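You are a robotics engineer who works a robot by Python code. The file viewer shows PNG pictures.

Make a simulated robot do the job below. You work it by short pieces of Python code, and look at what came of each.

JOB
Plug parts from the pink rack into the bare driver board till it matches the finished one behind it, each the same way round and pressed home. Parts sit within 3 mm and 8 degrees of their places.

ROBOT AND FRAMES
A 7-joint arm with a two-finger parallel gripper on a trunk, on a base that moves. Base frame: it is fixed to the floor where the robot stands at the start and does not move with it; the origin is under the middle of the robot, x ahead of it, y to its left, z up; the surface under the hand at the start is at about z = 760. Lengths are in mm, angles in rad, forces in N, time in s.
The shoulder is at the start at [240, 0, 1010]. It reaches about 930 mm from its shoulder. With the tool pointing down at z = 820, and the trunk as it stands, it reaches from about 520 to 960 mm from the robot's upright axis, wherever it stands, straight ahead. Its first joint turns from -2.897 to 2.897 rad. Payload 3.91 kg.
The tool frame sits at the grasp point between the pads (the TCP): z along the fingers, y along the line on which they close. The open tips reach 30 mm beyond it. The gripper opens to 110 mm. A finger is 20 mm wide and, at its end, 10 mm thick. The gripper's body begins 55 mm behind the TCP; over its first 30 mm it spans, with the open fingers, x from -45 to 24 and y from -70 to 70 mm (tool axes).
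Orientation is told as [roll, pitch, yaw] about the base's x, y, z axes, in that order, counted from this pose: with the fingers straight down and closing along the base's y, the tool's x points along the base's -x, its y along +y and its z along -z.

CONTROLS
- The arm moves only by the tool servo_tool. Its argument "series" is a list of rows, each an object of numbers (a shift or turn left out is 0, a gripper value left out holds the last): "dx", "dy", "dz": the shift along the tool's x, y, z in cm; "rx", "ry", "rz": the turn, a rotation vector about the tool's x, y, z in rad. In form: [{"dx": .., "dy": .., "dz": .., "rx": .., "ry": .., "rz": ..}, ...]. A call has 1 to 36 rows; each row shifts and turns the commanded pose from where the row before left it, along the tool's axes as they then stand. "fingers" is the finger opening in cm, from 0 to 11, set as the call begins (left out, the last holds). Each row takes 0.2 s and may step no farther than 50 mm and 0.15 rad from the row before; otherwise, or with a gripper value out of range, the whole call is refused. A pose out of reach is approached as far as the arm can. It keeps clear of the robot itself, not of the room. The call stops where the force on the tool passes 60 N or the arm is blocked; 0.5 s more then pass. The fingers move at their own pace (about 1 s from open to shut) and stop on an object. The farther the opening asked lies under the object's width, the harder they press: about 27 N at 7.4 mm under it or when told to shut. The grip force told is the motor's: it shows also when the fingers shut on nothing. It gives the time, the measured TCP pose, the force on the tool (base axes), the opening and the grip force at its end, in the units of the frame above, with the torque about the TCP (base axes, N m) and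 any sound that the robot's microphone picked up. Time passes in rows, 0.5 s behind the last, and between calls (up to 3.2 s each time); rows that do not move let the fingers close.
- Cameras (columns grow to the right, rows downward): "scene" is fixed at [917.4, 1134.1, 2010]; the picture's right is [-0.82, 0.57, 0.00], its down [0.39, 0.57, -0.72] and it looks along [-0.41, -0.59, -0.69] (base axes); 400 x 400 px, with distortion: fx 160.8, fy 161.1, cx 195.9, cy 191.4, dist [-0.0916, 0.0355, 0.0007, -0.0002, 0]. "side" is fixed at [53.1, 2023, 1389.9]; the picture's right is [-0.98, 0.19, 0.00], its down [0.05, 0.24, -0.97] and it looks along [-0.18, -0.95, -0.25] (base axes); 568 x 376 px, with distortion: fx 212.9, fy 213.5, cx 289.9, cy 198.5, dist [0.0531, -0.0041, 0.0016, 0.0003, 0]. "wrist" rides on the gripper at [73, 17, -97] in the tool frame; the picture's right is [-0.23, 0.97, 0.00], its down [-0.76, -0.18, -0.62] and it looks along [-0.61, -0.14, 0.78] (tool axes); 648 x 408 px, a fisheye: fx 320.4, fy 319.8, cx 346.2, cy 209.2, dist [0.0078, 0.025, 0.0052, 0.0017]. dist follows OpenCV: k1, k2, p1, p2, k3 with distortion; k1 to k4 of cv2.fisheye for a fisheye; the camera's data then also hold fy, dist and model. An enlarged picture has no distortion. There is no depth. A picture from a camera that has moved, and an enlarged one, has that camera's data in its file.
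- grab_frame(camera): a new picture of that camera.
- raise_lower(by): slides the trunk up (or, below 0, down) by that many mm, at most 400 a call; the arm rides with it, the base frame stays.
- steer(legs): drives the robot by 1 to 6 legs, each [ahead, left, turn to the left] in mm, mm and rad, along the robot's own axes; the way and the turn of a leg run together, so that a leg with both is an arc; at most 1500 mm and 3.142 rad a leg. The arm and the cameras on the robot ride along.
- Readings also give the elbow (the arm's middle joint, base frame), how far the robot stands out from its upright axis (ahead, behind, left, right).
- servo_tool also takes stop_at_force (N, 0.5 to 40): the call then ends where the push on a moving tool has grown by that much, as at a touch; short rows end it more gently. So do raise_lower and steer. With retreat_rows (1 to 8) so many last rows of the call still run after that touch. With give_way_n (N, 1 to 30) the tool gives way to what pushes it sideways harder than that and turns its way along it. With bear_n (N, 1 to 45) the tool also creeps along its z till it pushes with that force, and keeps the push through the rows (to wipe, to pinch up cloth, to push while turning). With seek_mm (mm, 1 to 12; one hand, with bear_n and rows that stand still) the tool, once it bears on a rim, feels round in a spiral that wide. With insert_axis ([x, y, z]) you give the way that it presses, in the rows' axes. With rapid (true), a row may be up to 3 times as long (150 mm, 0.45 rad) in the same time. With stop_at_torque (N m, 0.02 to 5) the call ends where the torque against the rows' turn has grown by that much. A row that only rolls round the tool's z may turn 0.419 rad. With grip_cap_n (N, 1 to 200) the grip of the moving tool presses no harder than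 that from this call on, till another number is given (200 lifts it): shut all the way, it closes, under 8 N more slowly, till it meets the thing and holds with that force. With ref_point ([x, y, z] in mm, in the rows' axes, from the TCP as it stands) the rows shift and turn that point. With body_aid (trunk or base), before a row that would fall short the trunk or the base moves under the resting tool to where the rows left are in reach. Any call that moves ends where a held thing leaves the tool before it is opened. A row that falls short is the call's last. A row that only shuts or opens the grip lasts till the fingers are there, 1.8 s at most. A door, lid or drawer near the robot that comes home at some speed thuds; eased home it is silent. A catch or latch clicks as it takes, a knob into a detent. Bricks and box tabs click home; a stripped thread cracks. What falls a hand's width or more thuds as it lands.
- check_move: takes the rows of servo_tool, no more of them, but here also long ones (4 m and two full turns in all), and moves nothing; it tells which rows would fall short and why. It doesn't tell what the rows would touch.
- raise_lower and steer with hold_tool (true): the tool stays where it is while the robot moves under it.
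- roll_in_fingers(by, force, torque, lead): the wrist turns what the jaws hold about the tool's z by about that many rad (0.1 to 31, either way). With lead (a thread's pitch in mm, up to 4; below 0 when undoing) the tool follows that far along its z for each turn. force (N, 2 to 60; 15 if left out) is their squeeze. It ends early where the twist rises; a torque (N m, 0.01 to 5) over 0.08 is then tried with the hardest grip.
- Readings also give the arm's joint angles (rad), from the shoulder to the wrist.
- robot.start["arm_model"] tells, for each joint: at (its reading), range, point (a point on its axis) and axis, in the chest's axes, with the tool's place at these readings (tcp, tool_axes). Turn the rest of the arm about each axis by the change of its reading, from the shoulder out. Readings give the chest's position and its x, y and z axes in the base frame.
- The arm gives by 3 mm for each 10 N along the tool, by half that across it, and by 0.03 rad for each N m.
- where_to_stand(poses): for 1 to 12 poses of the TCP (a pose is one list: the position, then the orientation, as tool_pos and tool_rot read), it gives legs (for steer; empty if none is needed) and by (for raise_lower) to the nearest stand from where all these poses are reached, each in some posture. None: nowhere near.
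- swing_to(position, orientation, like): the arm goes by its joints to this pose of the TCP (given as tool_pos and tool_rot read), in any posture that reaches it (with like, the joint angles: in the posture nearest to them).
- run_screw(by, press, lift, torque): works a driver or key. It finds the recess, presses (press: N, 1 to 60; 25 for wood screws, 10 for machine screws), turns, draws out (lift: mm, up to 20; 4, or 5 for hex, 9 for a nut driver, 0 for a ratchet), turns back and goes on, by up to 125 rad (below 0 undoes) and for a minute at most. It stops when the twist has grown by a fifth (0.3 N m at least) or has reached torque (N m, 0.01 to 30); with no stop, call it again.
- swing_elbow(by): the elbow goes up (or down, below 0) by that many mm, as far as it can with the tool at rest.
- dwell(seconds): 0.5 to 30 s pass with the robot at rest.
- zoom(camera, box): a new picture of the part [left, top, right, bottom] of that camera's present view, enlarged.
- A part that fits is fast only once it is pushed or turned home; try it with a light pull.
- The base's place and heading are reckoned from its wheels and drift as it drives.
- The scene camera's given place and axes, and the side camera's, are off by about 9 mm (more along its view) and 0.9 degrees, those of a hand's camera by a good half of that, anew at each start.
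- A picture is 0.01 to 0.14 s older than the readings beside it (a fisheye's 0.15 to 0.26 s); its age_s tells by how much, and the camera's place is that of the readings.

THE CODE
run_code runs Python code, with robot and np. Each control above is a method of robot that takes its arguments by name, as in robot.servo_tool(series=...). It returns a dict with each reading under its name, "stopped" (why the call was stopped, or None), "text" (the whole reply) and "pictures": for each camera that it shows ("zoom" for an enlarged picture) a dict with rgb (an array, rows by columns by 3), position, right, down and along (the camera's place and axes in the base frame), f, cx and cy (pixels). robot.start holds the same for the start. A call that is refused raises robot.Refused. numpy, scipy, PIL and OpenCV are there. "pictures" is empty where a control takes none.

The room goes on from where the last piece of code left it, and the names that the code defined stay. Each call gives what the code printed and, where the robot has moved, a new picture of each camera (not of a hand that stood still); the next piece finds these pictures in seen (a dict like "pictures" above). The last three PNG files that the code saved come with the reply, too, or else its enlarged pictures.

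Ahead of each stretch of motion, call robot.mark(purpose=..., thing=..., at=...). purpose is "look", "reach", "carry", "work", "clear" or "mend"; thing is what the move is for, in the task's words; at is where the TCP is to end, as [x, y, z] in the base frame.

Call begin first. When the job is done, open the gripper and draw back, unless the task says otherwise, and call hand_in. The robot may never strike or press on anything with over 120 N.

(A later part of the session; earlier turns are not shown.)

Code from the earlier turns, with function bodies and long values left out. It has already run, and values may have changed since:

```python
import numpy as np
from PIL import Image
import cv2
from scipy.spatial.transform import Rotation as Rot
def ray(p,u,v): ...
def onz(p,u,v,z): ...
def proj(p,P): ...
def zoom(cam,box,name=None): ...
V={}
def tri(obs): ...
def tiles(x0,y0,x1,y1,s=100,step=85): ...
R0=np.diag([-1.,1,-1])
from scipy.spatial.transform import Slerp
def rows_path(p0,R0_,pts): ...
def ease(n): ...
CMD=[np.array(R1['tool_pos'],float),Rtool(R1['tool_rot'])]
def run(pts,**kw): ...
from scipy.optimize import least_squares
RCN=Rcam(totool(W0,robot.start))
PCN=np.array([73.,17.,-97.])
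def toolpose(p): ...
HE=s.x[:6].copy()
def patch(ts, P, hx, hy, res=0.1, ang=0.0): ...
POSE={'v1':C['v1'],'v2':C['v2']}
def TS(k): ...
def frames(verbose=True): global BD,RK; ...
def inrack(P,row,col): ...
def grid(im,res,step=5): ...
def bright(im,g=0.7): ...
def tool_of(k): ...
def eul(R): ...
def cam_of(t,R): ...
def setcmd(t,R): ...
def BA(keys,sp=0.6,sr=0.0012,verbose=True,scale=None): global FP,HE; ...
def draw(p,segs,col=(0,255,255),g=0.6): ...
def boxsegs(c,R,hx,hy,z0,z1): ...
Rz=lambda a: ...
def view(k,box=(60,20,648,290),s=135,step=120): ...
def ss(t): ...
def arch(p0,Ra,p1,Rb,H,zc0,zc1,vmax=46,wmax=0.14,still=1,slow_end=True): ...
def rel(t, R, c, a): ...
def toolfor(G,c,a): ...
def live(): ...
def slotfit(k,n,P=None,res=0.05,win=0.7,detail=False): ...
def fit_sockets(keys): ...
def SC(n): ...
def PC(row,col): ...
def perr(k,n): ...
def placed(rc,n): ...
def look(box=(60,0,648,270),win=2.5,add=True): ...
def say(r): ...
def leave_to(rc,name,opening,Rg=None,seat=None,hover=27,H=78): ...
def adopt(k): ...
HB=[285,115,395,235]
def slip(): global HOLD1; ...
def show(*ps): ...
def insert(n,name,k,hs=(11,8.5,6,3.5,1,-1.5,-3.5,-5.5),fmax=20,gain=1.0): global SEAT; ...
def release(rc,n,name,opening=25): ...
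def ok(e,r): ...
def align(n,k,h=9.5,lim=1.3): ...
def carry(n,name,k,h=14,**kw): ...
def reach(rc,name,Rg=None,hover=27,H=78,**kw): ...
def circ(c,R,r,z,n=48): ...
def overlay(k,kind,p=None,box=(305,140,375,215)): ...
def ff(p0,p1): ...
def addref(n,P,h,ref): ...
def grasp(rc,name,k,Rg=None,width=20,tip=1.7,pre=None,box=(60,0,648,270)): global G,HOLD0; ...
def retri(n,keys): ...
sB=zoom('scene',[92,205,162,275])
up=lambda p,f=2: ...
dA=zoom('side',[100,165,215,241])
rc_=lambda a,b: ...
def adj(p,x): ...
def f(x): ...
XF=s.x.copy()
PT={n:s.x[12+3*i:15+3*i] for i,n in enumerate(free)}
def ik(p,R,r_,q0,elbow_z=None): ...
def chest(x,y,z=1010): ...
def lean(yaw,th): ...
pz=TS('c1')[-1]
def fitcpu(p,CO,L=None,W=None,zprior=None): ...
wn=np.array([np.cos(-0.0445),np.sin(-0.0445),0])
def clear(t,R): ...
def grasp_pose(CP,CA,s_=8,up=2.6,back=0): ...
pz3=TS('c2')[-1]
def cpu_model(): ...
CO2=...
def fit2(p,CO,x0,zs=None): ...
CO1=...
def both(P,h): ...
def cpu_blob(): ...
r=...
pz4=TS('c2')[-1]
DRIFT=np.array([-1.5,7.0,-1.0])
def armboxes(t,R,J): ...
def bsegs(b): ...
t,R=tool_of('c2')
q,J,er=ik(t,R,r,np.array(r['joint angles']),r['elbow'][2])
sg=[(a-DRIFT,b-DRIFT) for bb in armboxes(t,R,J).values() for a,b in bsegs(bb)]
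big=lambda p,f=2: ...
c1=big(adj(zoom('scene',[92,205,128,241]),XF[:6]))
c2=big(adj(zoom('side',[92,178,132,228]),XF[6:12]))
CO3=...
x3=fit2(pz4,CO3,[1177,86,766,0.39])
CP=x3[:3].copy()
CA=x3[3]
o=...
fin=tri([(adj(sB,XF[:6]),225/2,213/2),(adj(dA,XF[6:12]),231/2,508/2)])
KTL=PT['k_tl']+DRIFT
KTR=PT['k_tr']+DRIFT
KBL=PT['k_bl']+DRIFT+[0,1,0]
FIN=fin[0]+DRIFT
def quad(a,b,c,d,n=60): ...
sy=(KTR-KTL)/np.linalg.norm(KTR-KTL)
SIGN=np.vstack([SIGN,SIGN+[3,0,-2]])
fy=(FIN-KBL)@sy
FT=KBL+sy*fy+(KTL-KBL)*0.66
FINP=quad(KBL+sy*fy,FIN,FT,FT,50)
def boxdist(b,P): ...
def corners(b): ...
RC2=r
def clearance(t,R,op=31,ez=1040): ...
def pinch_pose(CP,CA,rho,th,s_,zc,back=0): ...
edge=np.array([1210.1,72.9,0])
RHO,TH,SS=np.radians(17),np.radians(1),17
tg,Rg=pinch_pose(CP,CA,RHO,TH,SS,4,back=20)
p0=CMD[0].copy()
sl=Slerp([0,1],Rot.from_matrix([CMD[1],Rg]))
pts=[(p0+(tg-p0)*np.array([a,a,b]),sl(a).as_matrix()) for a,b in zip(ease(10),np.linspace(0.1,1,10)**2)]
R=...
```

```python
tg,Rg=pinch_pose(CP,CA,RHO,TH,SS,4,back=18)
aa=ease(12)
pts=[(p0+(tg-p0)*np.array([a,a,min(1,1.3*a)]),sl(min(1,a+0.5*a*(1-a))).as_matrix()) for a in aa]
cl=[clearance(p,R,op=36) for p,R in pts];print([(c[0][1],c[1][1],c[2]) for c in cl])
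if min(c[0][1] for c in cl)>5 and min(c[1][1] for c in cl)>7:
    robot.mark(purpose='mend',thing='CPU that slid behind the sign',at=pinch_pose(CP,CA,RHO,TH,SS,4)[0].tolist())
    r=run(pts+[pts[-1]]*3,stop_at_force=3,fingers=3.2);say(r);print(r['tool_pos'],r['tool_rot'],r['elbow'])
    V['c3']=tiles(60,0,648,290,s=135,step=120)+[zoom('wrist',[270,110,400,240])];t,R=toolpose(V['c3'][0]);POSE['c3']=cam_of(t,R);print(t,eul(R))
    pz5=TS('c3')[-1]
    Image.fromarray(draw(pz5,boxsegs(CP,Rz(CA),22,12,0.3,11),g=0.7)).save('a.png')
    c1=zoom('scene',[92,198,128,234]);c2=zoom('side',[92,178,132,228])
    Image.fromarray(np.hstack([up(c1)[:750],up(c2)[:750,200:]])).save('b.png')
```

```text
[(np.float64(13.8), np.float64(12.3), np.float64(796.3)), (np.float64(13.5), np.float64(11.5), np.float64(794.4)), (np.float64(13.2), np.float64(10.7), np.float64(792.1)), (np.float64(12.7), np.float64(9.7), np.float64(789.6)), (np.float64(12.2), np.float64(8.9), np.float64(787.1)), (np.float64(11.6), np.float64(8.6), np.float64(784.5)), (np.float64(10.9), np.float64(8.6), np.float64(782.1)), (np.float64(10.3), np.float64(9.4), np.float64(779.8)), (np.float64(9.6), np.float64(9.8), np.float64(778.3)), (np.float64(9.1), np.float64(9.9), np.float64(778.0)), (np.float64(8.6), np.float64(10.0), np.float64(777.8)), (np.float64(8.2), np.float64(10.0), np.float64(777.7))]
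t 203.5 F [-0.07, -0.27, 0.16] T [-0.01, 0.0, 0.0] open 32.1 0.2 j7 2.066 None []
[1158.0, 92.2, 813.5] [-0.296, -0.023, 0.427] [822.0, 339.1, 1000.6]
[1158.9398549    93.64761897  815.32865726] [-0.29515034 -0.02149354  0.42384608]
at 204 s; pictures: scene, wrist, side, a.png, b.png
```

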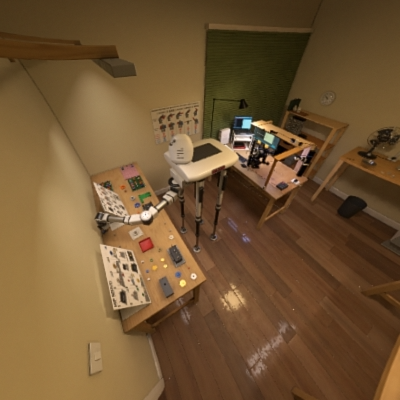

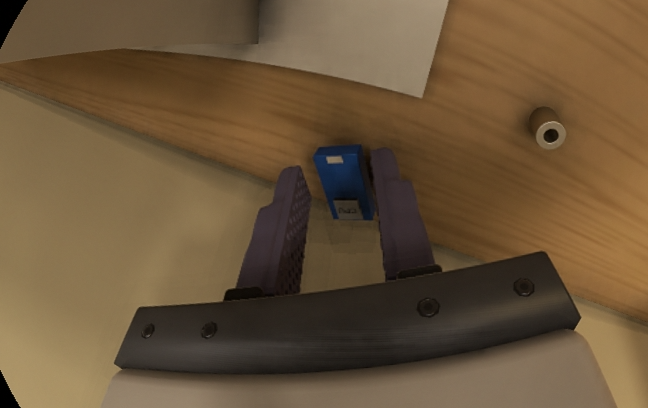

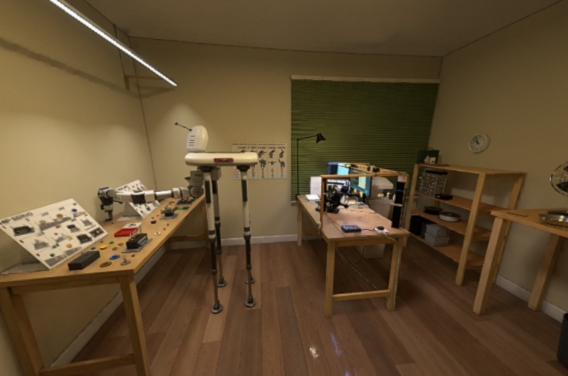

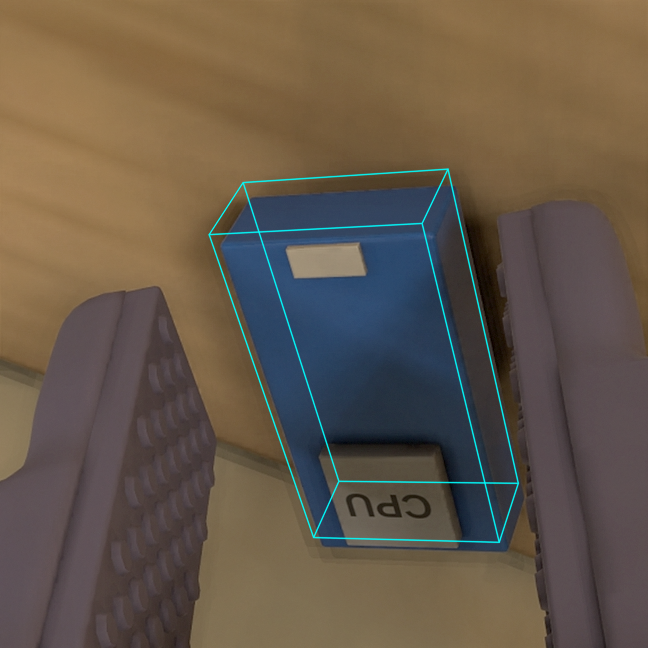

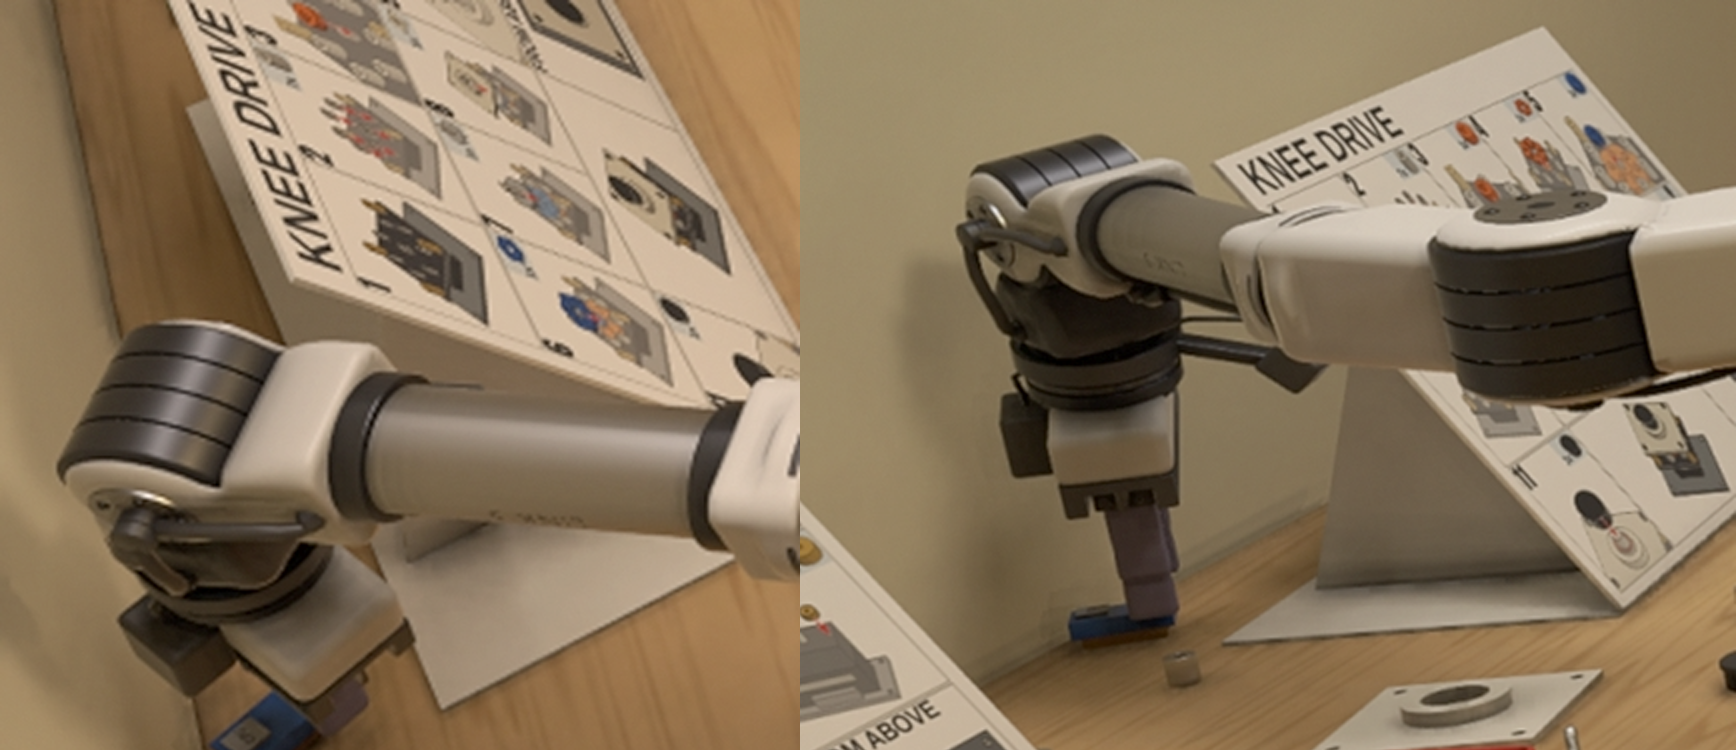

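```python
CO4=[((220,240),(-22,-12,11)),((436,234),(-22,12,11)),((508,551),(22,12,11)),((322,546),(22,-12,11)),((252,197),(-22,-12,0.3)),((457,186),(-22,12,0.3)),((523,494),(22,12,0.3)),
     ((328,462),(5,-7,13)),((444,463),(5,7,13)),((459,548),(19,7,13)),((348,547),(19,-7,13))]
x4=fit2(pz5,CO4,list(CP)+[CA])
print('edge',[onz(pz5,*uv,x4[2]-6).round(1) for uv in[(0,355),(250,446),(530,553)]])
Image.fromarray(draw(pz5,boxsegs(x4[:3],Rz(x4[3]),22,12,0.3,11),g=0.7)).save('a.png')
RC2=r
for s_ in(17,18):
    t_,R_=pinch_pose(x4[:3],x4[3],RHO,TH,s_,4);print(t_.round(1),clearance(t_,R_,32,1000))
```

```text
[1181.208   88.461  764.972    0.414    0.002   -1.108] 4.5 [0.53 0.1  0.6  0.   0.08 0.15]
edge [array([1209.3,   34.7,  759. ]), array([1210.6,   71.2,  759. ]), array([1213. ,  111.7,  759. ])]
[1161.8   89.   797.7] (('box', np.float64(4.4)), ('drum', np.float64(15.9)), np.float64(760.9), np.float64(0.0))
[1160.9   88.6  797.7] (('box', np.float64(5.3)), ('drum', np.float64(15.1)), np.float64(760.9), np.float64(0.0))
at 204 s; pictures: a.png
```

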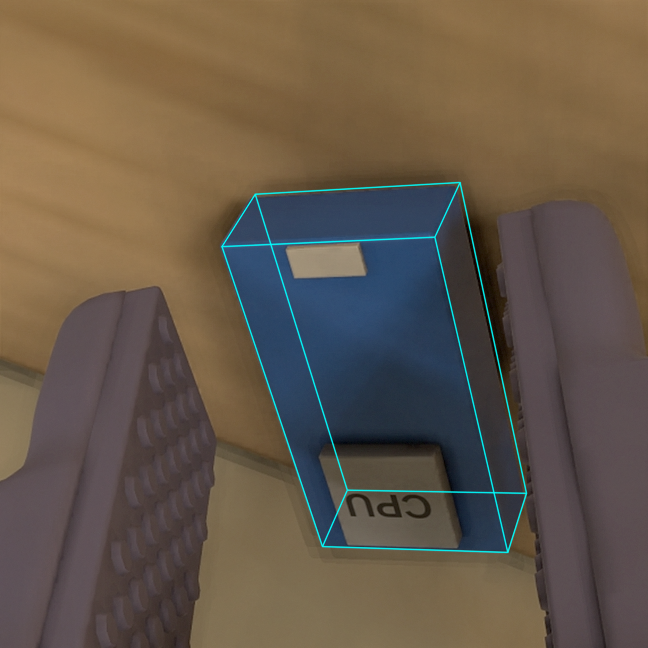

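```python
def fit3(sets):
    def f(x):
        out=[]
        for i,(p,CO) in enumerate(sets):
            y=x[4+4*i:8+4*i]
            P=np.array([y[:3]+Rz(y[3])@(np.array([np.sign(q[0])*x[0],np.sign(q[1])*x[1],x[2] if q[2]>5 else 0.3]) if q[2]<12 else np.array([q[0]+x[3],q[1],12.9])) for _,q in CO])
            out.append((proj(p,P)-np.array([c[0] for c in CO])).ravel()/1.5)
        return np.concatenate(out+[[(x[1]-11.8)/0.08,(x[0]-21.8)/0.15]])
    s=least_squares(f,[21.8,11.8,10.5,0]+[1180,88,765,0.42]*len(sets));print(s.x[:4].round(2),s.x[4:].reshape(-1,4).round(3).tolist(),np.abs(s.fun).max().round(1));return s.x
xx=fit3([(pz5,CO4),(pz4,CO3),(pz3,CO2),(pz,CO1)]);CP=xx[4:7].copy();CA=xx[7];CPUD=xx[:4].copy()
```

```text
[21.97 11.95 10.07  0.19] [[1180.38, 88.729, 766.585, 0.416], [1180.019, 87.017, 765.486, 0.42], [1177.748, 112.877, 765.868, 0.439], [1170.204, 177.822, 764.691, 0.57]] 5.3
at 204 s; pictures: none, as the robot has not moved
```

```python
CP=np.array([1180.7,88.6,765.7])
tg,Rg=pinch_pose(CP,CA,RHO,TH,18,3.3);CMD[0]=tool_of('c3')[0].copy();p0=CMD[0].copy();print(tg,clearance(tg,Rg,32,1000))
lat=(tg-p0)-Rg[:,2]*((tg-p0)@Rg[:,2])
pts=[(p0+lat*a+((tg-p0)-lat)*b,CMD[1]) for a,b in((0.7,0.1),(1,0.3),(1,0.52),(1,0.74),(1,0.9),(1,1))]
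r=run(pts+[pts[-1]]*3,stop_at_force=3);say(r);print(r['tool_pos'],r['tool_rot'])
V['c4']=tiles(60,0,648,290,s=135,step=120)+[zoom('wrist',[270,130,400,260])];t,R=toolpose(V['c4'][0]);POSE['c4']=cam_of(t,R);print(t,eul(R))
pz6=TS('c4')[-1]
Image.fromarray(cv2.resize(draw(pz6,boxsegs(CP,Rz(CA),22,12,0.3,10),g=0.6),None,fx=1.5,fy=1.5)).save('a.png')
c2=zoom('side',[95,210,113,228]);Image.fromarray(up(c2,1.5)).save('b.png')
```

```text
[1160.52085321   88.54091229  797.68477318] (('box', np.float64(5.7)), ('drum', np.float64(14.7)), np.float64(760.9), np.float64(0.0))
t 205.5 F [0.95, -0.2, 2.39] T [0.03, -0.01, 0.0] open 31.5 0.0 j7 2.072 None []
[1160.5, 87.4, 796.7] [-0.296, -0.023, 0.426]
[1159.02347299   86.37494697  797.41014824] [-0.29604101 -0.02338605  0.42421428]
at 206 s; pictures: scene, wrist, side, a.png, b.png
```

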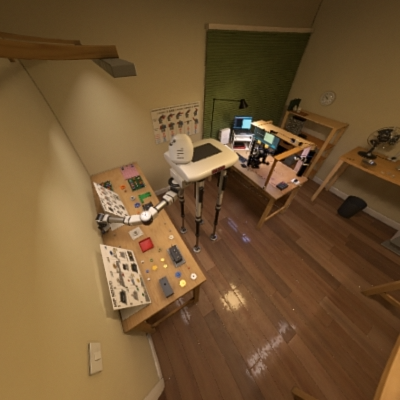

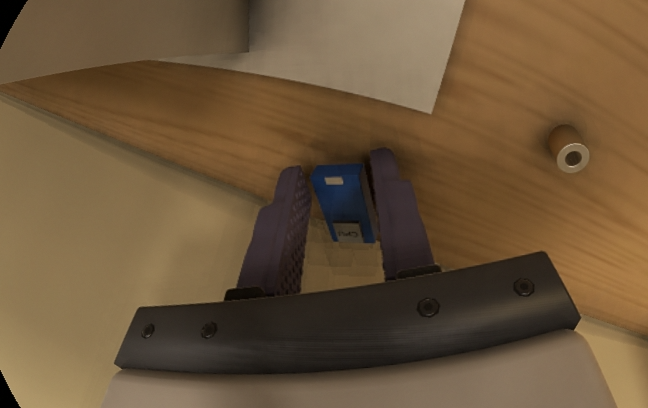

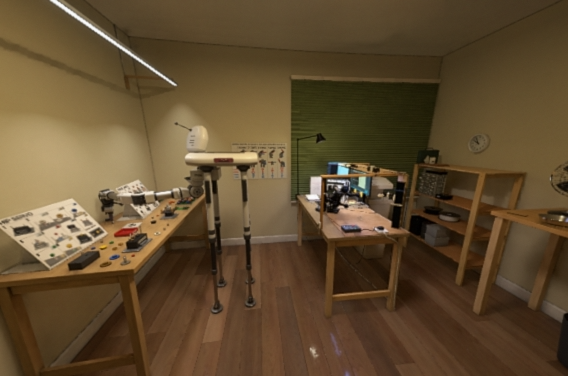

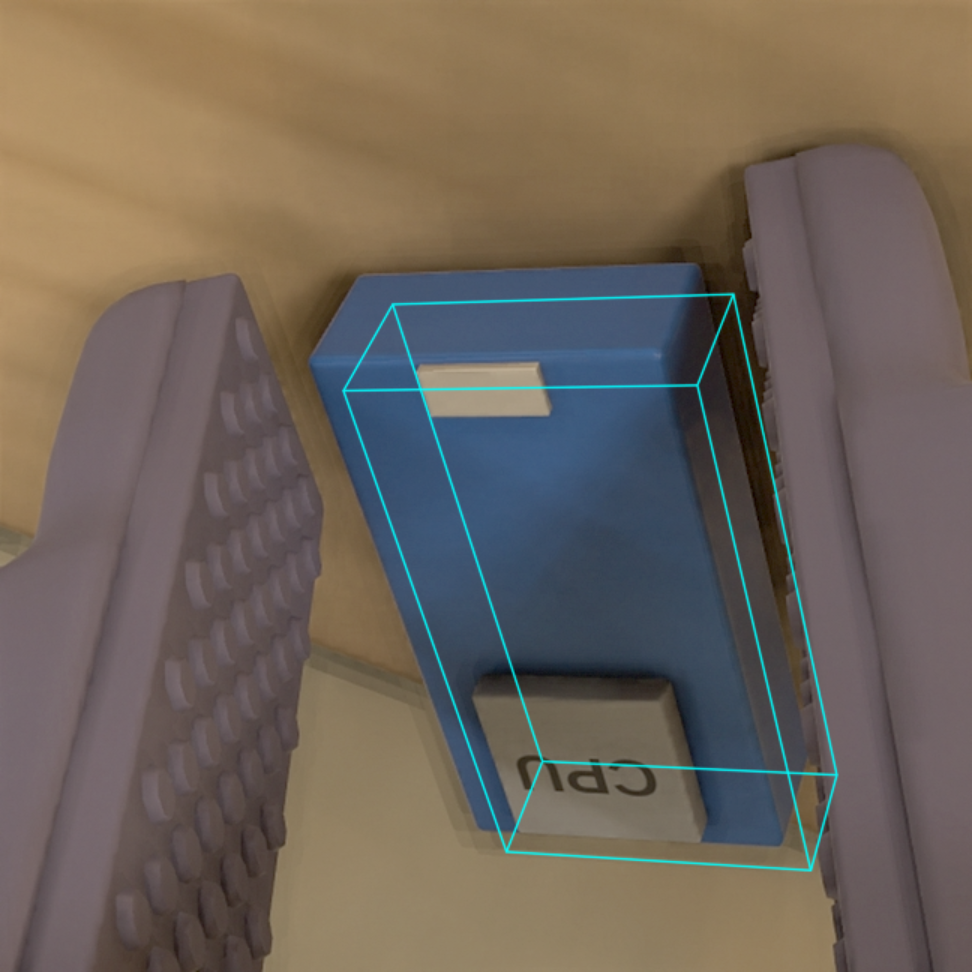

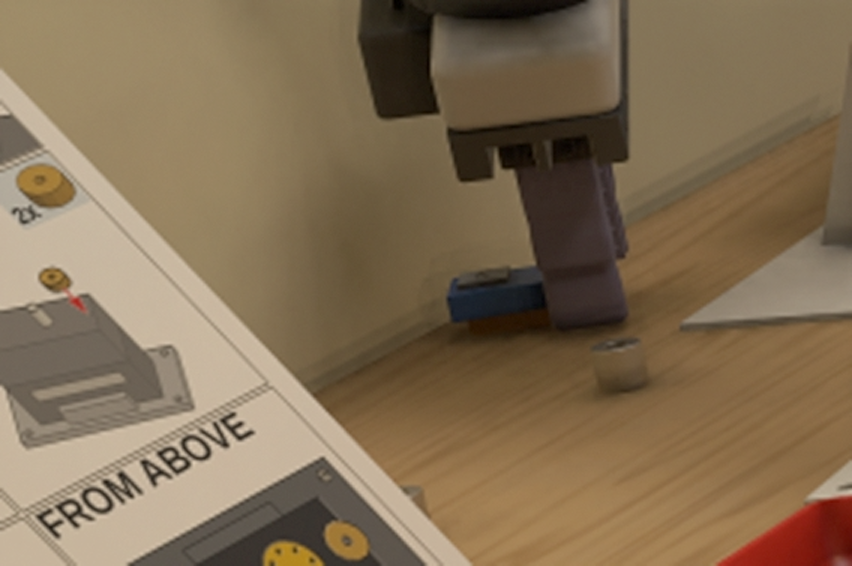

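```python
r=run([(CMD[0]+[0,0,0.5],CMD[1])]*6,fingers=0,grip_cap_n=12);say(r);print(r['tool_pos'],r['tool_rot'])
V['c5']=[zoom('wrist',[270,130,400,260])];t,R=toolpose(V['c5'][0]);POSE['c5']=cam_of(t,R)
Image.fromarray(np.hstack([bright(pz6['rgb']),bright(V['c5'][0]['rgb'])])).save('a.png')
```

```text
t 207.5 F [0.04, 0.07, 0.16] T [0.0, -0.01, -0.01] open 24.7 10.2 j7 2.077 None []
[1159.3, 86.7, 795.6] [-0.299, -0.016, 0.424]
at 208 s; pictures: scene, wrist, side, a.png
```

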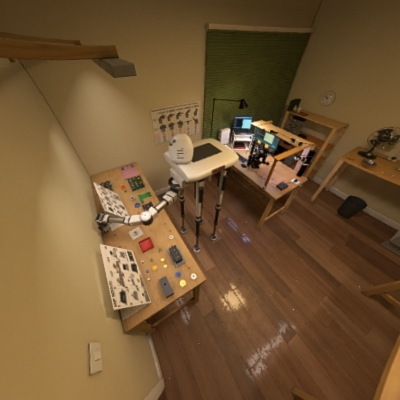

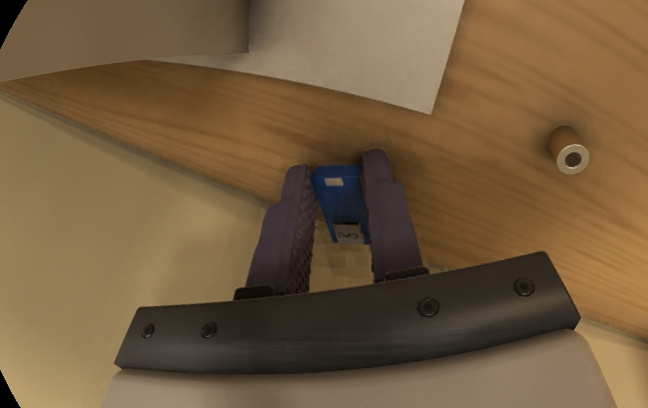

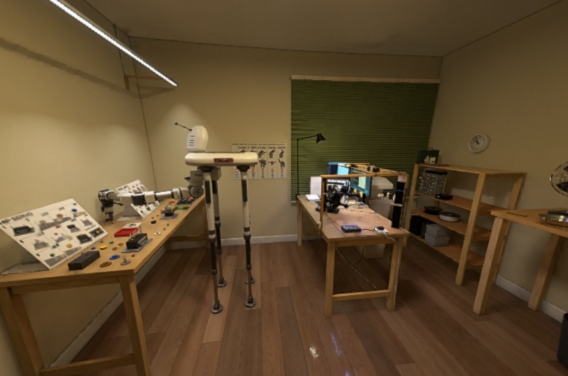

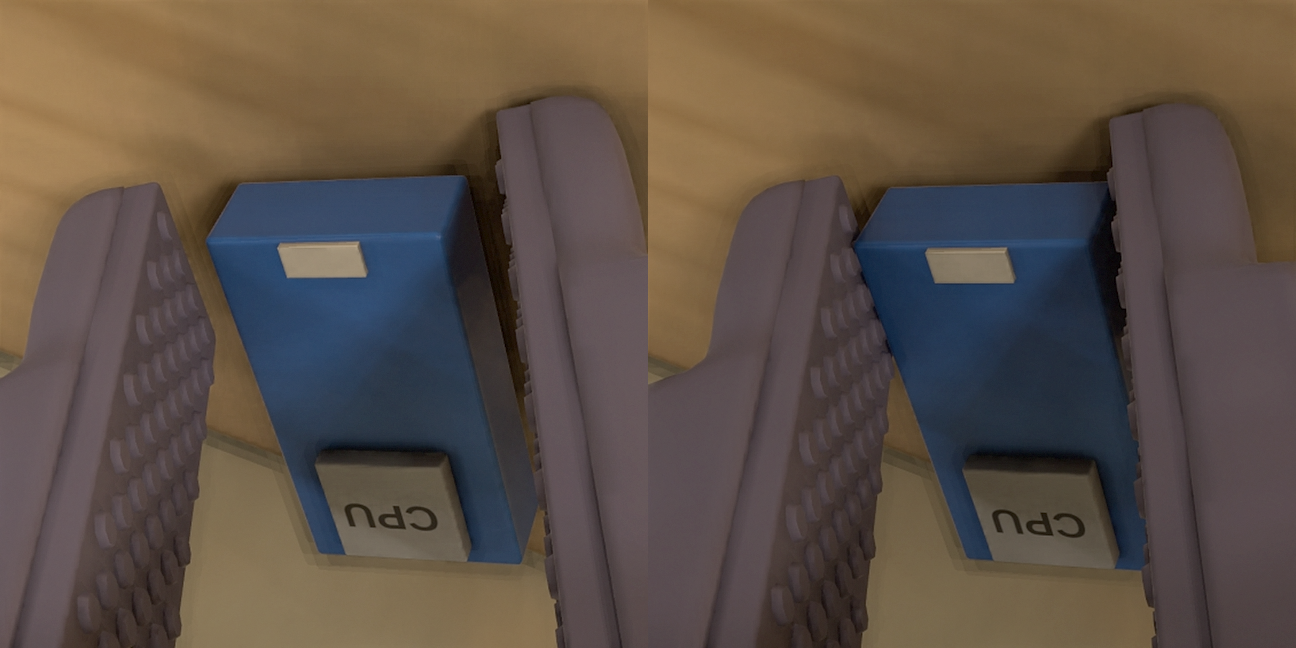

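```python
H5=V['c5'][0];t5=CMD[0].copy();R5=CMD[1].copy()
cpu_in=R5.T@(CP+[0,0,0]-t5);dest=np.array([1146,228,CP[2]]);dyaw=-0.35
Rd=Rz(dyaw)@R5;td=dest-Rd@cpu_in
pts=[(t5+[0,0,2.5],R5)]
for a in ease(7):
    c=CP+(dest-CP)*np.array([a**1.6,a,0])+[0,0,6];Rr=Rz(dyaw*a)@R5;pts.append((c-Rr@cpu_in,Rr))
pts.append((td+[0,0,4],Rd))
print([(c[0][1],c[1][1]) for c in [clearance(p,R,25,1000) for p,R in pts]])
robot.mark(purpose='mend',thing='CPU that slid behind the sign',at=td.tolist())
r=run(pts+[pts[-1]]*2);say(r);print(r['tool_pos'],r['tool_rot'],r['elbow'])
H6=zoom('wrist',[270,130,400,260]);Image.fromarray(np.hstack([bright(H5['rgb']),bright(H6['rgb'])])).save('a.png')
```

```text
[(np.float64(5.7), np.float64(14.1)), (np.float64(6.9), np.float64(17.1)), (np.float64(10.2), np.float64(30.0)), (np.float64(15.7), np.float64(59.1)), (np.float64(23.0), np.float64(87.6)), (np.float64(31.3), np.float64(106.1)), (np.float64(39.3), np.float64(116.6)), (np.float64(45.2), np.float64(125.7)), (np.float64(45.2), np.float64(126.3))]
t 209.8 F [-0.13, -0.04, -0.47] T [0.05, 0.01, 0.0] open 24.7 10.7 j7 2.623 None []
[1127.2, 233.1, 799.7] [-0.295, -0.013, 0.073] [782.1, 419.7, 984.3]
at 210 s; pictures: scene, wrist, side, a.png
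```

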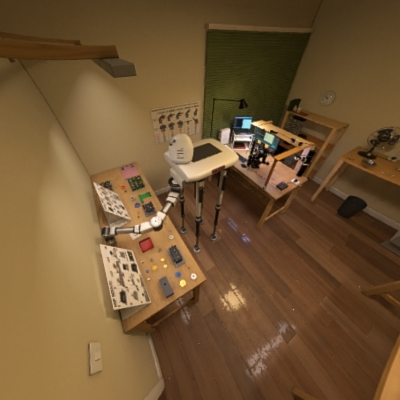

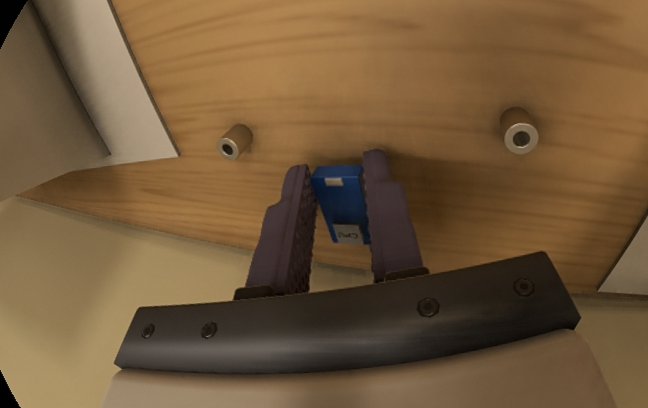

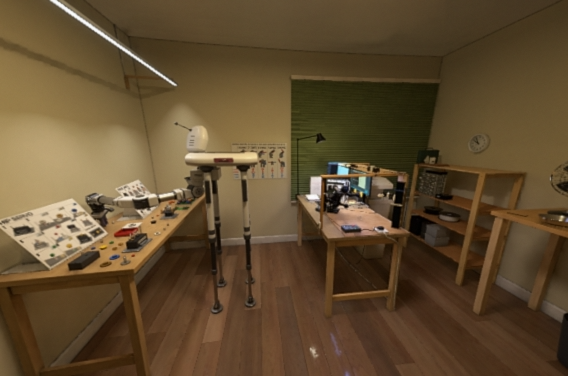

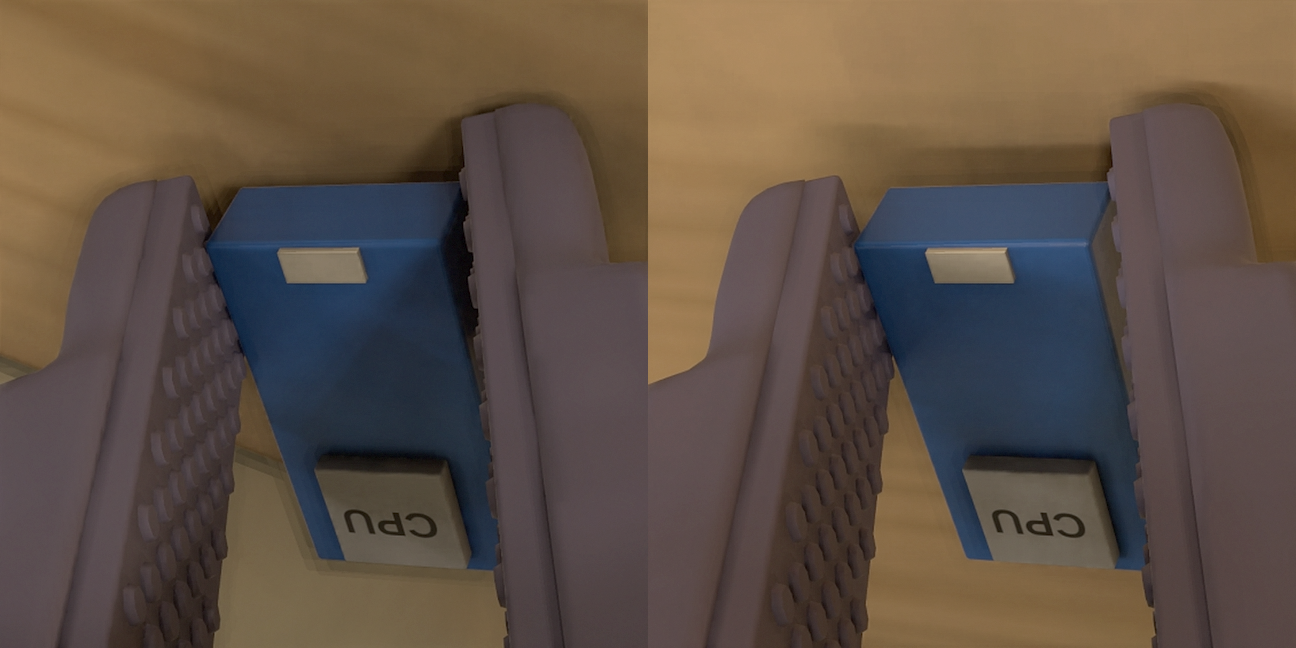

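```python
def fitfix(p,CO,x0):
    def f(x):
        P=np.array([x[:3]+Rz(x[3])@(np.array([np.sign(q[0])*21.9,np.sign(q[1])*11.9,10.1 if q[2]>5 else 0.3]) if q[2]<12 else np.array([q[0]+0.1,q[1],12.9])) for _,q in CO])
        return (proj(p,P)-np.array([c[0] for c in CO])).ravel()
    s=least_squares(f,x0);print(s.x.round(3),np.abs(s.fun).max().round(1));return s.x
CO6=[((206,241),(-22,-12,11)),((440,238),(-22,12,11)),((521,564),(22,12,11)),((319,553),(22,-12,11)),((239,183),(-22,-12,0.3)),((468,176),(-22,12,0.3)),((540,510),(22,12,0.3)),
     ((315,464),(5,-7,13)),((450,467),(5,7,13)),((470,562),(19,7,13)),((345,556),(19,-7,13))]
x6=fitfix(pz6,CO6,list(CP)+[CA]);t4,R4=tool_of('c4');GP=rel(t4,R4,x6[:3],x6[3]);GP=(GP[0]+[-0.5,0,0],GP[1]);print(GP[0],Rot.from_matrix(GP[1]@R0).as_rotvec())
p0=CMD[0].copy()
r=run([(p0+[0,0,-d],CMD[1]) for d in(1.2,2.4,3.4,4.2,4.8)],stop_at_force=1.5);say(r);print(r['tool_pos'],r['tool_rot'])
```

```text
[1178.541   86.283  766.329    0.416] 9.1
[-17.51835703   1.42219482  32.48609215] [-0.29593514  0.02436479  0.00425052]
t 211.6 F [0.6, -0.1, 0.2] T [0.0, -0.05, 0.01] open 24.7 10.9 j7 2.625 stopped in row 5: the force on the tool changed by as much as was asked; the commanded pose now lies on the row's line, as far along as the tool got ["stopped in row 5: the force on the tool changed by as much as was asked; the commanded pose now lies on the row's line, as far along as the tool got"]
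[1127.0, 233.3, 795.4] [-0.296, -0.016, 0.074]
at 212 s; pictures: scene, wrist, side
```

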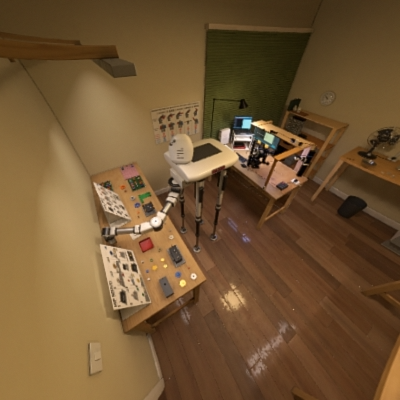

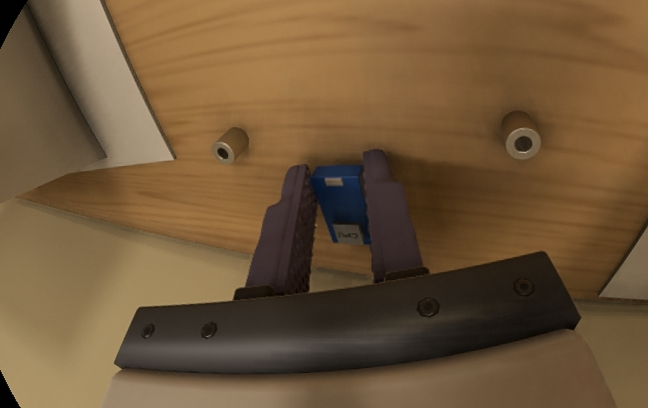

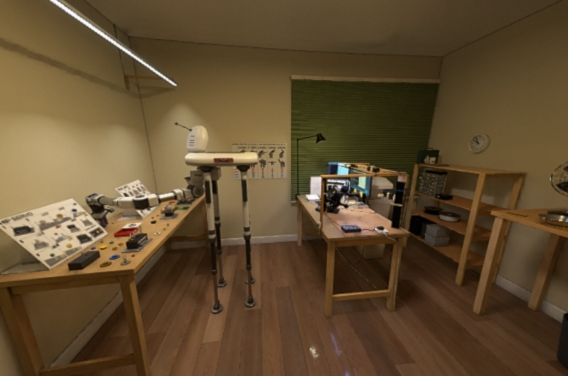

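```python
p0=CMD[0]+[0,0,0.5];CMD[0]=p0.copy();Ra=CMD[1].copy()
CPn=p0+Ra@GP[0];Rn=Ra@GP[1];CAn=float(np.arctan2(Rn[1,0],Rn[0,0]));print(CPn,CAn)
robot.mark(purpose='mend',thing='CPU that slid behind the sign',at=(CPn+[0,0,32.2]).tolist())
r=run([(p0+[0,0,0.4],Ra),(p0+[0,0,0.9],Ra),(p0+[0,0,0.9],Ra)],fingers=3.2,grip_cap_n=200);say(r)
st,Rs=pinch_pose(CPn,CAn,RHO,TH,17.5,3.5);off=CMD[0]-st;dR=Rot.from_matrix(Ra@Rs.T).as_rotvec();print(off.round(2),dR.round(3))
pts=[]
for a in ease(6):
    p,R=pinch_pose(CPn,CAn,RHO*(1-a),TH*(1-a),17.5*(1-a),3.5+(2.4-3.5)*a+2*np.sin(np.pi*a))
    pts.append((p+off*(1-a),Rot.from_rotvec(dR*(1-a)).as_matrix()@R))
print([(c[0][1],c[1][1]) for c in [clearance(p,R,32,1000) for p,R in pts]])
if r['opening']>30:
    r=run(pts+[pts[-1]]*3);say(r);print(r['tool_pos'],r['tool_rot'])
    V['c6']=[zoom('wrist',[270,100,410,240])];t,R=toolpose(V['c6'][0]);POSE['c6']=cam_of(t,R);print(t,eul(R))
    Image.fromarray(cv2.resize(bright(V['c6'][0]['rgb']),None,fx=2,fy=2,interpolation=cv2.INTER_CUBIC)).save('a.png')
```

```text
[1145.61911331  228.08448552  766.69946904] 0.06641792084080475
t 212.8 F [0.4, -0.6, 0.7] T [0.0, 0.01, 0.03] open 31.6 0.0 j7 2.627 None []
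[-0.11 -0.17 -0.1 ] [0.    0.    0.003]
[(np.float64(42.6), np.float64(125.1)), (np.float64(38.7), np.float64(122.2)), (np.float64(34.2), np.float64(118.6)), (np.float64(29.7), np.float64(107.6)), (np.float64(25.9), np.float64(97.9)), (np.float64(23.3), np.float64(91.1))]
t 214.7 F [-0.17, -0.23, -0.07] T [0.0, -0.04, 0.01] open 31.6 0.1 j7 2.576 None []
[1146.1, 226.1, 796.7] [0.001, -0.002, 0.068]
[1144.36173695  227.04493654  797.84076081] [ 0.00081098 -0.00211368  0.06601899]
at 215 s; pictures: scene, wrist, side, a.png
```

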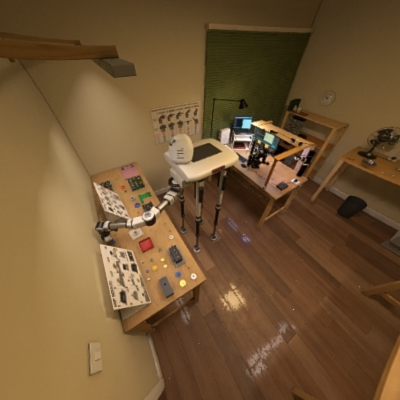

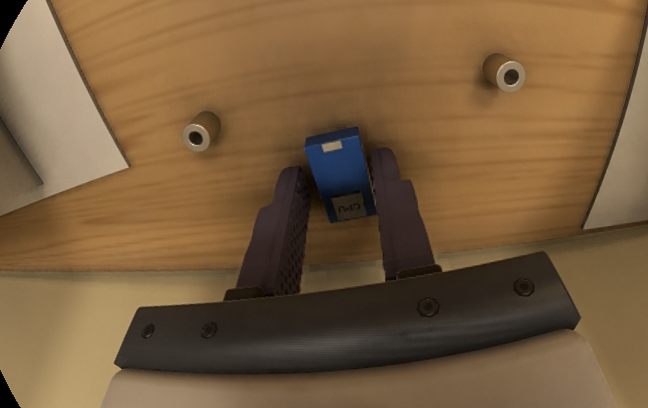

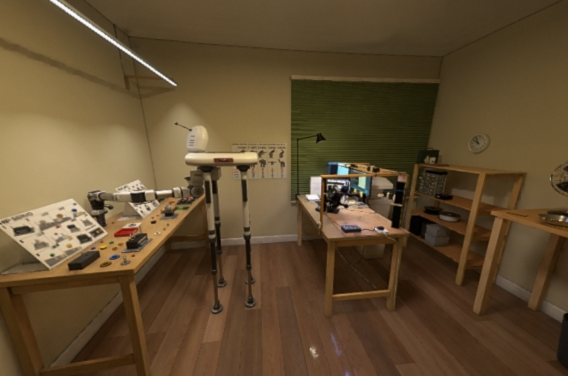

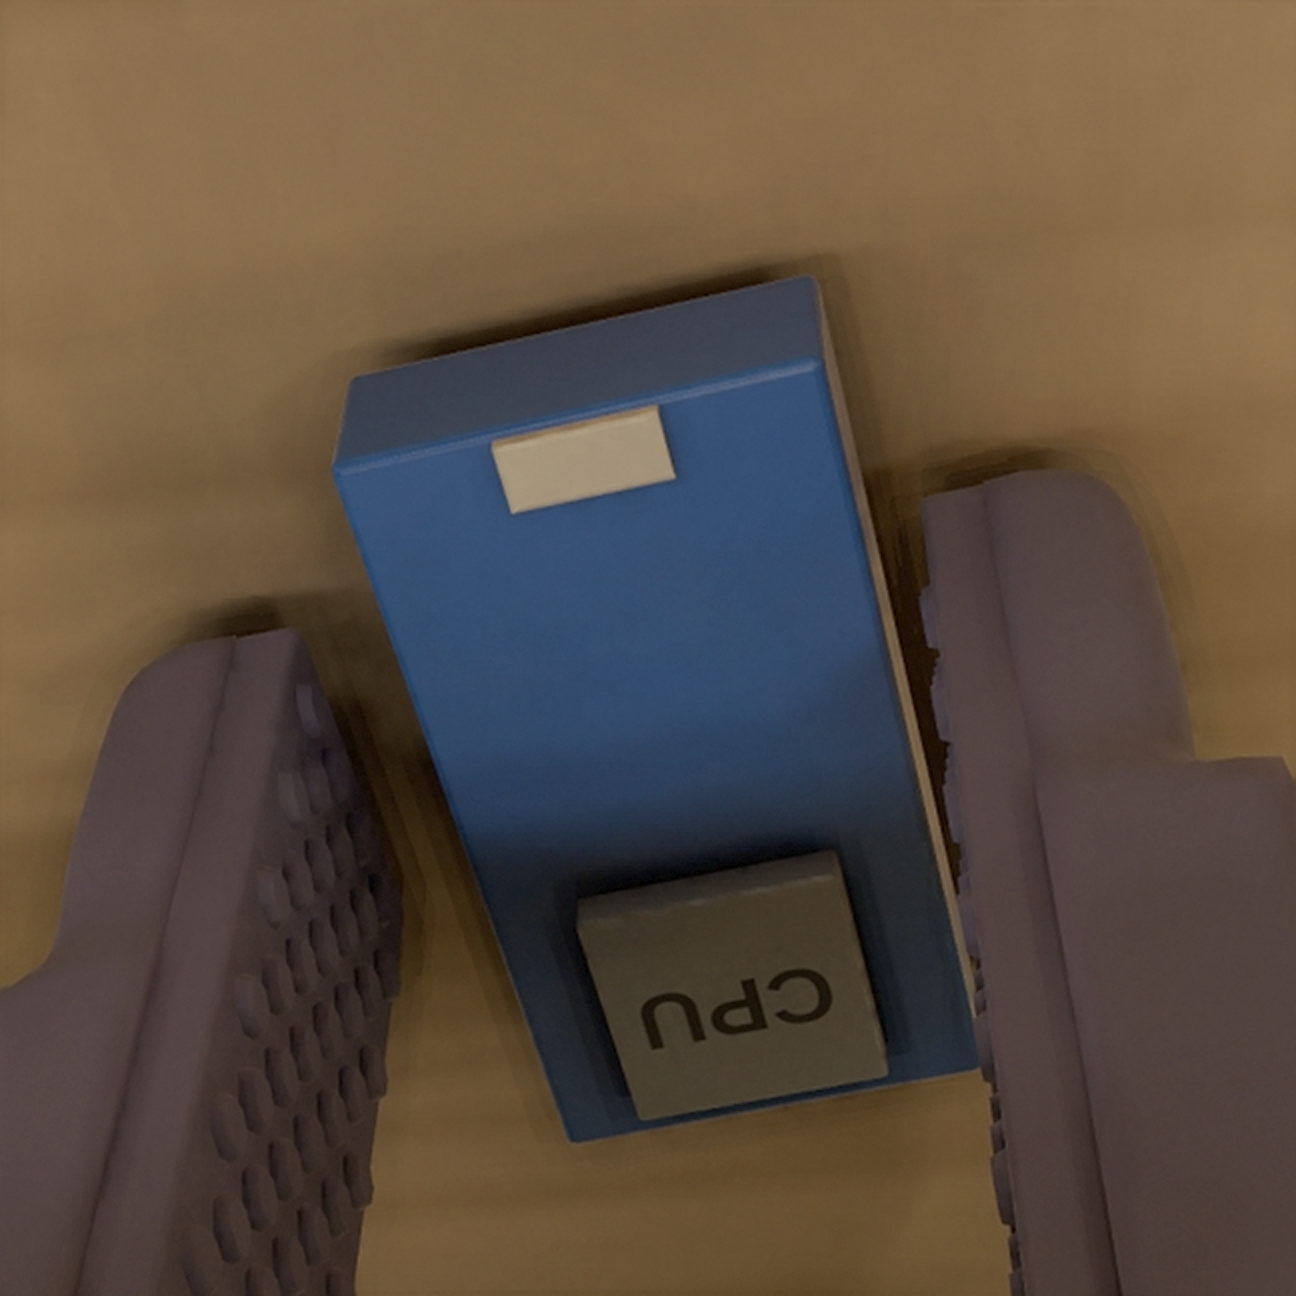

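```python
def medges(L,W):
    h=L/2;w=W/2;cx=h-10
    return {'front':([-h,-w+2,0.4],[-h,w-2,0.4],0),'left':([-h+1,-w,9.8],[-h+8,-w,9.8],1),'left2':([h-7,-w,9.8],[h-1,-w,9.8],1),'back':([h,-w+1,9.8],[h,-7.5,9.8],0),
     'tabL':([-h+0.9,-4,10.8],[-h+3.5,-4,10.8],1),'tabR':([-h+0.9,4,10.4],[-h+3.5,4,10.4],1),'tabB':([-h+4,-3.3,10.8],[-h+4,3.3,10.8],0),
     'chipL':([cx-6,-7,12.9],[cx+6,-7,12.9],1),'chipB':([cx+7,-6,12.9],[cx+7,5,12.9],0),'right':([-h+1,w,0.4],[-h+7,w,0.4],1)}
def edgeoff(ts,c,R,ed,win=0.9,res=0.025):
    A,B,ax=np.array(ed[0],float),np.array(ed[1],float),ed[2];nn=np.eye(3)[ax];s_=np.arange(-win,win+1e-9,res);tt=np.linspace(0,1,60)
    Q=(A[None,None]+(B-A)[None,None]*tt[:,None,None]+nn[None,None]*s_[None,:,None]).reshape(-1,3)@R.T+c
    best=None
    for p in ts:
        uv=proj(p,Q)
        if uv.min()>2 and uv.max()<645 and (best is None or p['f']>best[0]['f']): best=(p,uv)
    if best is None: return None
    uv=best[1].reshape(len(tt),len(s_),2).astype(np.float32)
    im=cv2.remap(best[0]['rgb'].astype(np.float32),uv[...,0],uv[...,1],cv2.INTER_CUBIC).mean(0)
    from scipy.ndimage import gaussian_filter1d
    g=np.linalg.norm(gaussian_filter1d(im,2.5,axis=0,order=1),axis=1);i=int(np.argmax(g[3:-3]))+3
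    return s_[i]+res*0.5*(g[i-1]-g[i+1])/(g[i-1]-2*g[i]+g[i+1])
for kk,sh in(('v45',np.zeros(3)),('v46',np.array([-0.12,-0.1,0])),('v16',np.zeros(3))):
    print(kk,{n:(None if (o:=edgeoff(TS(kk),PC(1,0)+sh,Rz(RK['a']),ed)) is None else round(float(o),2)) for n,ed in medges(34,20).items()})
CO7=[((332/2,468/2),(-22,-12,11)),((822/2,358/2),(-22,12,11)),((570/2,1143/2),(22,-12,11)),((351/2,378/2),(-22,-12,0.3)),((817/2,274/2),(-22,12,0.3)),((578/2,927/2),(5,-7,13)),((843/2,877/2),(5,7,13)),((889/2,1076/2),(19,7,13)),((641/2,1120/2),(19,-7,13))]
x7=fitfix(TS('c6')[0],CO7,[1145,228,766,0.066]);t,R=tool_of('c6');print(rel(t,R,x7[:3],x7[3])[0].round(2),x7[3]-eul(R)[2])
print({n:(None if (o:=edgeoff(TS('c6'),x7[:3],Rz(x7[3]),ed)) is None else round(float(o),2)) for n,ed in medges(44,24).items()})
Image.fromarray(grid(bright(patch(TS('v45'),PC(1,0)+[0,0,10],20,14,0.05,RK['a'])),0.05,2)).save('a.png')
Image.fromarray(grid(bright(patch(TS('c6'),x7[:3]+[0,0,10],25,16,0.05,x7[3])),0.05,2)).save('b.png')
```

```text
v45 {'front': -0.25, 'left': -0.0, 'left2': 0.21, 'back': -0.12, 'tabL': -0.0, 'tabR': 0.01, 'tabB': 0.11, 'chipL': 0.12, 'chipB': 0.79, 'right': -0.68}
v46 {'front': -0.16, 'left': 0.2, 'left2': 0.18, 'back': -0.08, 'tabL': 0.08, 'tabR': 0.08, 'tabB': 0.14, 'chipL': 0.15, 'chipB': 0.44, 'right': -0.75}
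v16 {'front': 0.16, 'left': -0.05, 'left2': -0.01, 'back': -0.13, 'tabL': -0.08, 'tabR': 0.05, 'tabB': 0.1, 'chipL': -0.01, 'chipB': -0.38, 'right': 0.08}
[1143.95   229.044  765.944    0.072] 2.1
[ 0.35  2.   31.9 ] 0.006405224499792417
{'front': -0.03, 'left': -0.16, 'left2': -0.1, 'back': 0.16, 'tabL': -0.2, 'tabR': -0.19, 'tabB': 0.02, 'chipL': -0.11, 'chipB': -0.1, 'right': -0.07}
at 215 s; pictures: a.png, b.png
```

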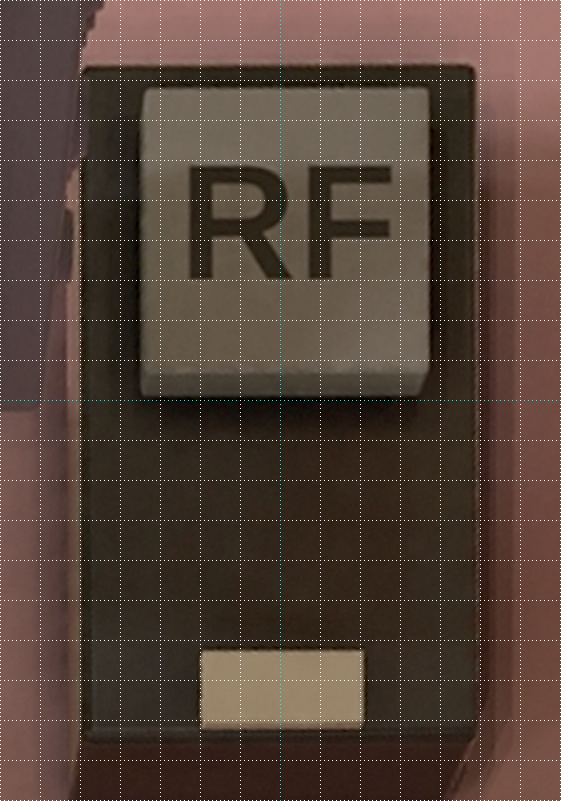

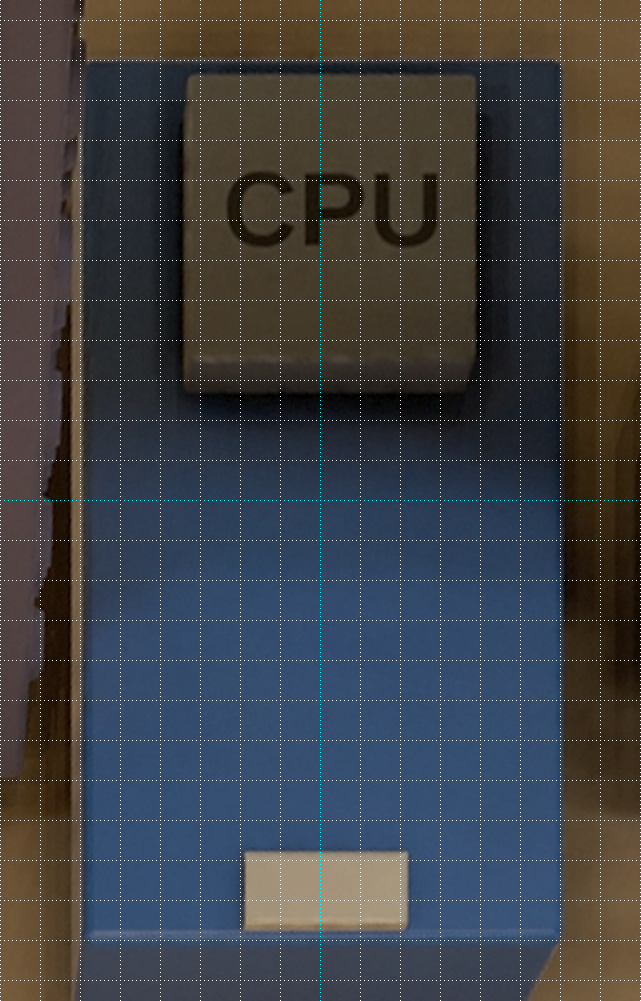

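```python
tg=CMD[0]+CMD[1]@np.array([0.3,2.0,-0.7])
r=run([(tg,CMD[1])]*2);r=run([(tg,CMD[1])]*3,fingers=1.3);say(r);print(r['tool_pos'],r['tool_rot'])
V['c7']=[zoom('wrist',[285,110,395,240]),zoom('wrist',[295,112,375,192]),zoom('wrist',[310,160,390,240])];t,R=toolpose(V['c7'][0]);POSE['c7']=cam_of(t,R);print(t,eul(R))
HOLD0=zoom('wrist',HB)
def fitmod(k,c,a,L,W,cal,names,verbose=True):
    ts=TS(k);E=medges(L,W);o=POSE[k][0];c=np.array(c,float)
    for it in range(3):
        Rp=Rz(a);pl=[]
        for n in names:
            A,B,ax=np.array(E[n][0],float),np.array(E[n][1],float),E[n][2]
            d=edgeoff(ts,c,Rp,E[n],win=1.0 if it==0 else 0.5)
            if d is None: continue
            e=np.eye(3)[ax];P0=c+Rp@(A+d*e);P1=c+Rp@(B+d*e);nn=np.cross(P0-o,P1-o);nn/=np.linalg.norm(nn);pl.append((n,(A+B)/2+cal[n]*e,nn))
        f=lambda x:np.array([(x[:3]+Rz(x[3])@m-o)@nn for n,m,nn in pl])
        s=least_squares(f,list(c)+[a]);c=s.x[:3];a=s.x[3]
    if verbose: print({p[0]:round(float(v),2) for p,v in zip(pl,s.fun)})
    return c,a
NM=['front','left','left2','back','tabL','tabR','tabB','chipL']
CAL={n:float(edgeoff(TS('v46'),PC(1,0)+[-0.12,-0.1,0],Rz(RK['a']),medges(34,20)[n],win=0.5)) for n in NM};print(CAL)
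t,R=tool_of('c7');c,a=fitmod('c7',t+R@[0,0,32.4],eul(R)[2],44,24,CAL,NM);GC=rel(t,R,c,a);print(GC[0].round(2),a-eul(R)[2])
Image.fromarray(cv2.resize(draw(TS('c7')[0],boxsegs(c,Rz(a),22,12,0.3,10)),None,fx=1.5,fy=1.5)).save('a.png')
```

```text
t 216.4 F [-0.22, -0.13, 0.03] T [-0.03, 0.02, 0.03] open 22.9 26.7 j7 2.578 None []
[1145.8, 227.6, 797.8] [0.001, -0.002, 0.068]
[1146.24520175  229.15841322  799.20177566] [ 0.00176385 -0.00180073  0.06768118]
{'front': -0.15713136745616763, 'left': 0.1995354491984478, 'left2': 0.18162484019994796, 'back': -0.079076522774994, 'tabL': 0.07906338600441865, 'tabR': 0.08219984248280576, 'tabB': 0.1406999375671154, 'chipL': 0.14742029816843627}
{'front': -0.12, 'left': -0.03, 'left2': -0.01, 'back': -0.02, 'tabL': 0.03, 'tabR': 0.0, 'tabB': 0.14, 'chipL': 0.01}
[ 0.36 -0.27 31.43] 0.008718594652288983
at 216 s; pictures: scene, wrist, side, a.png
```

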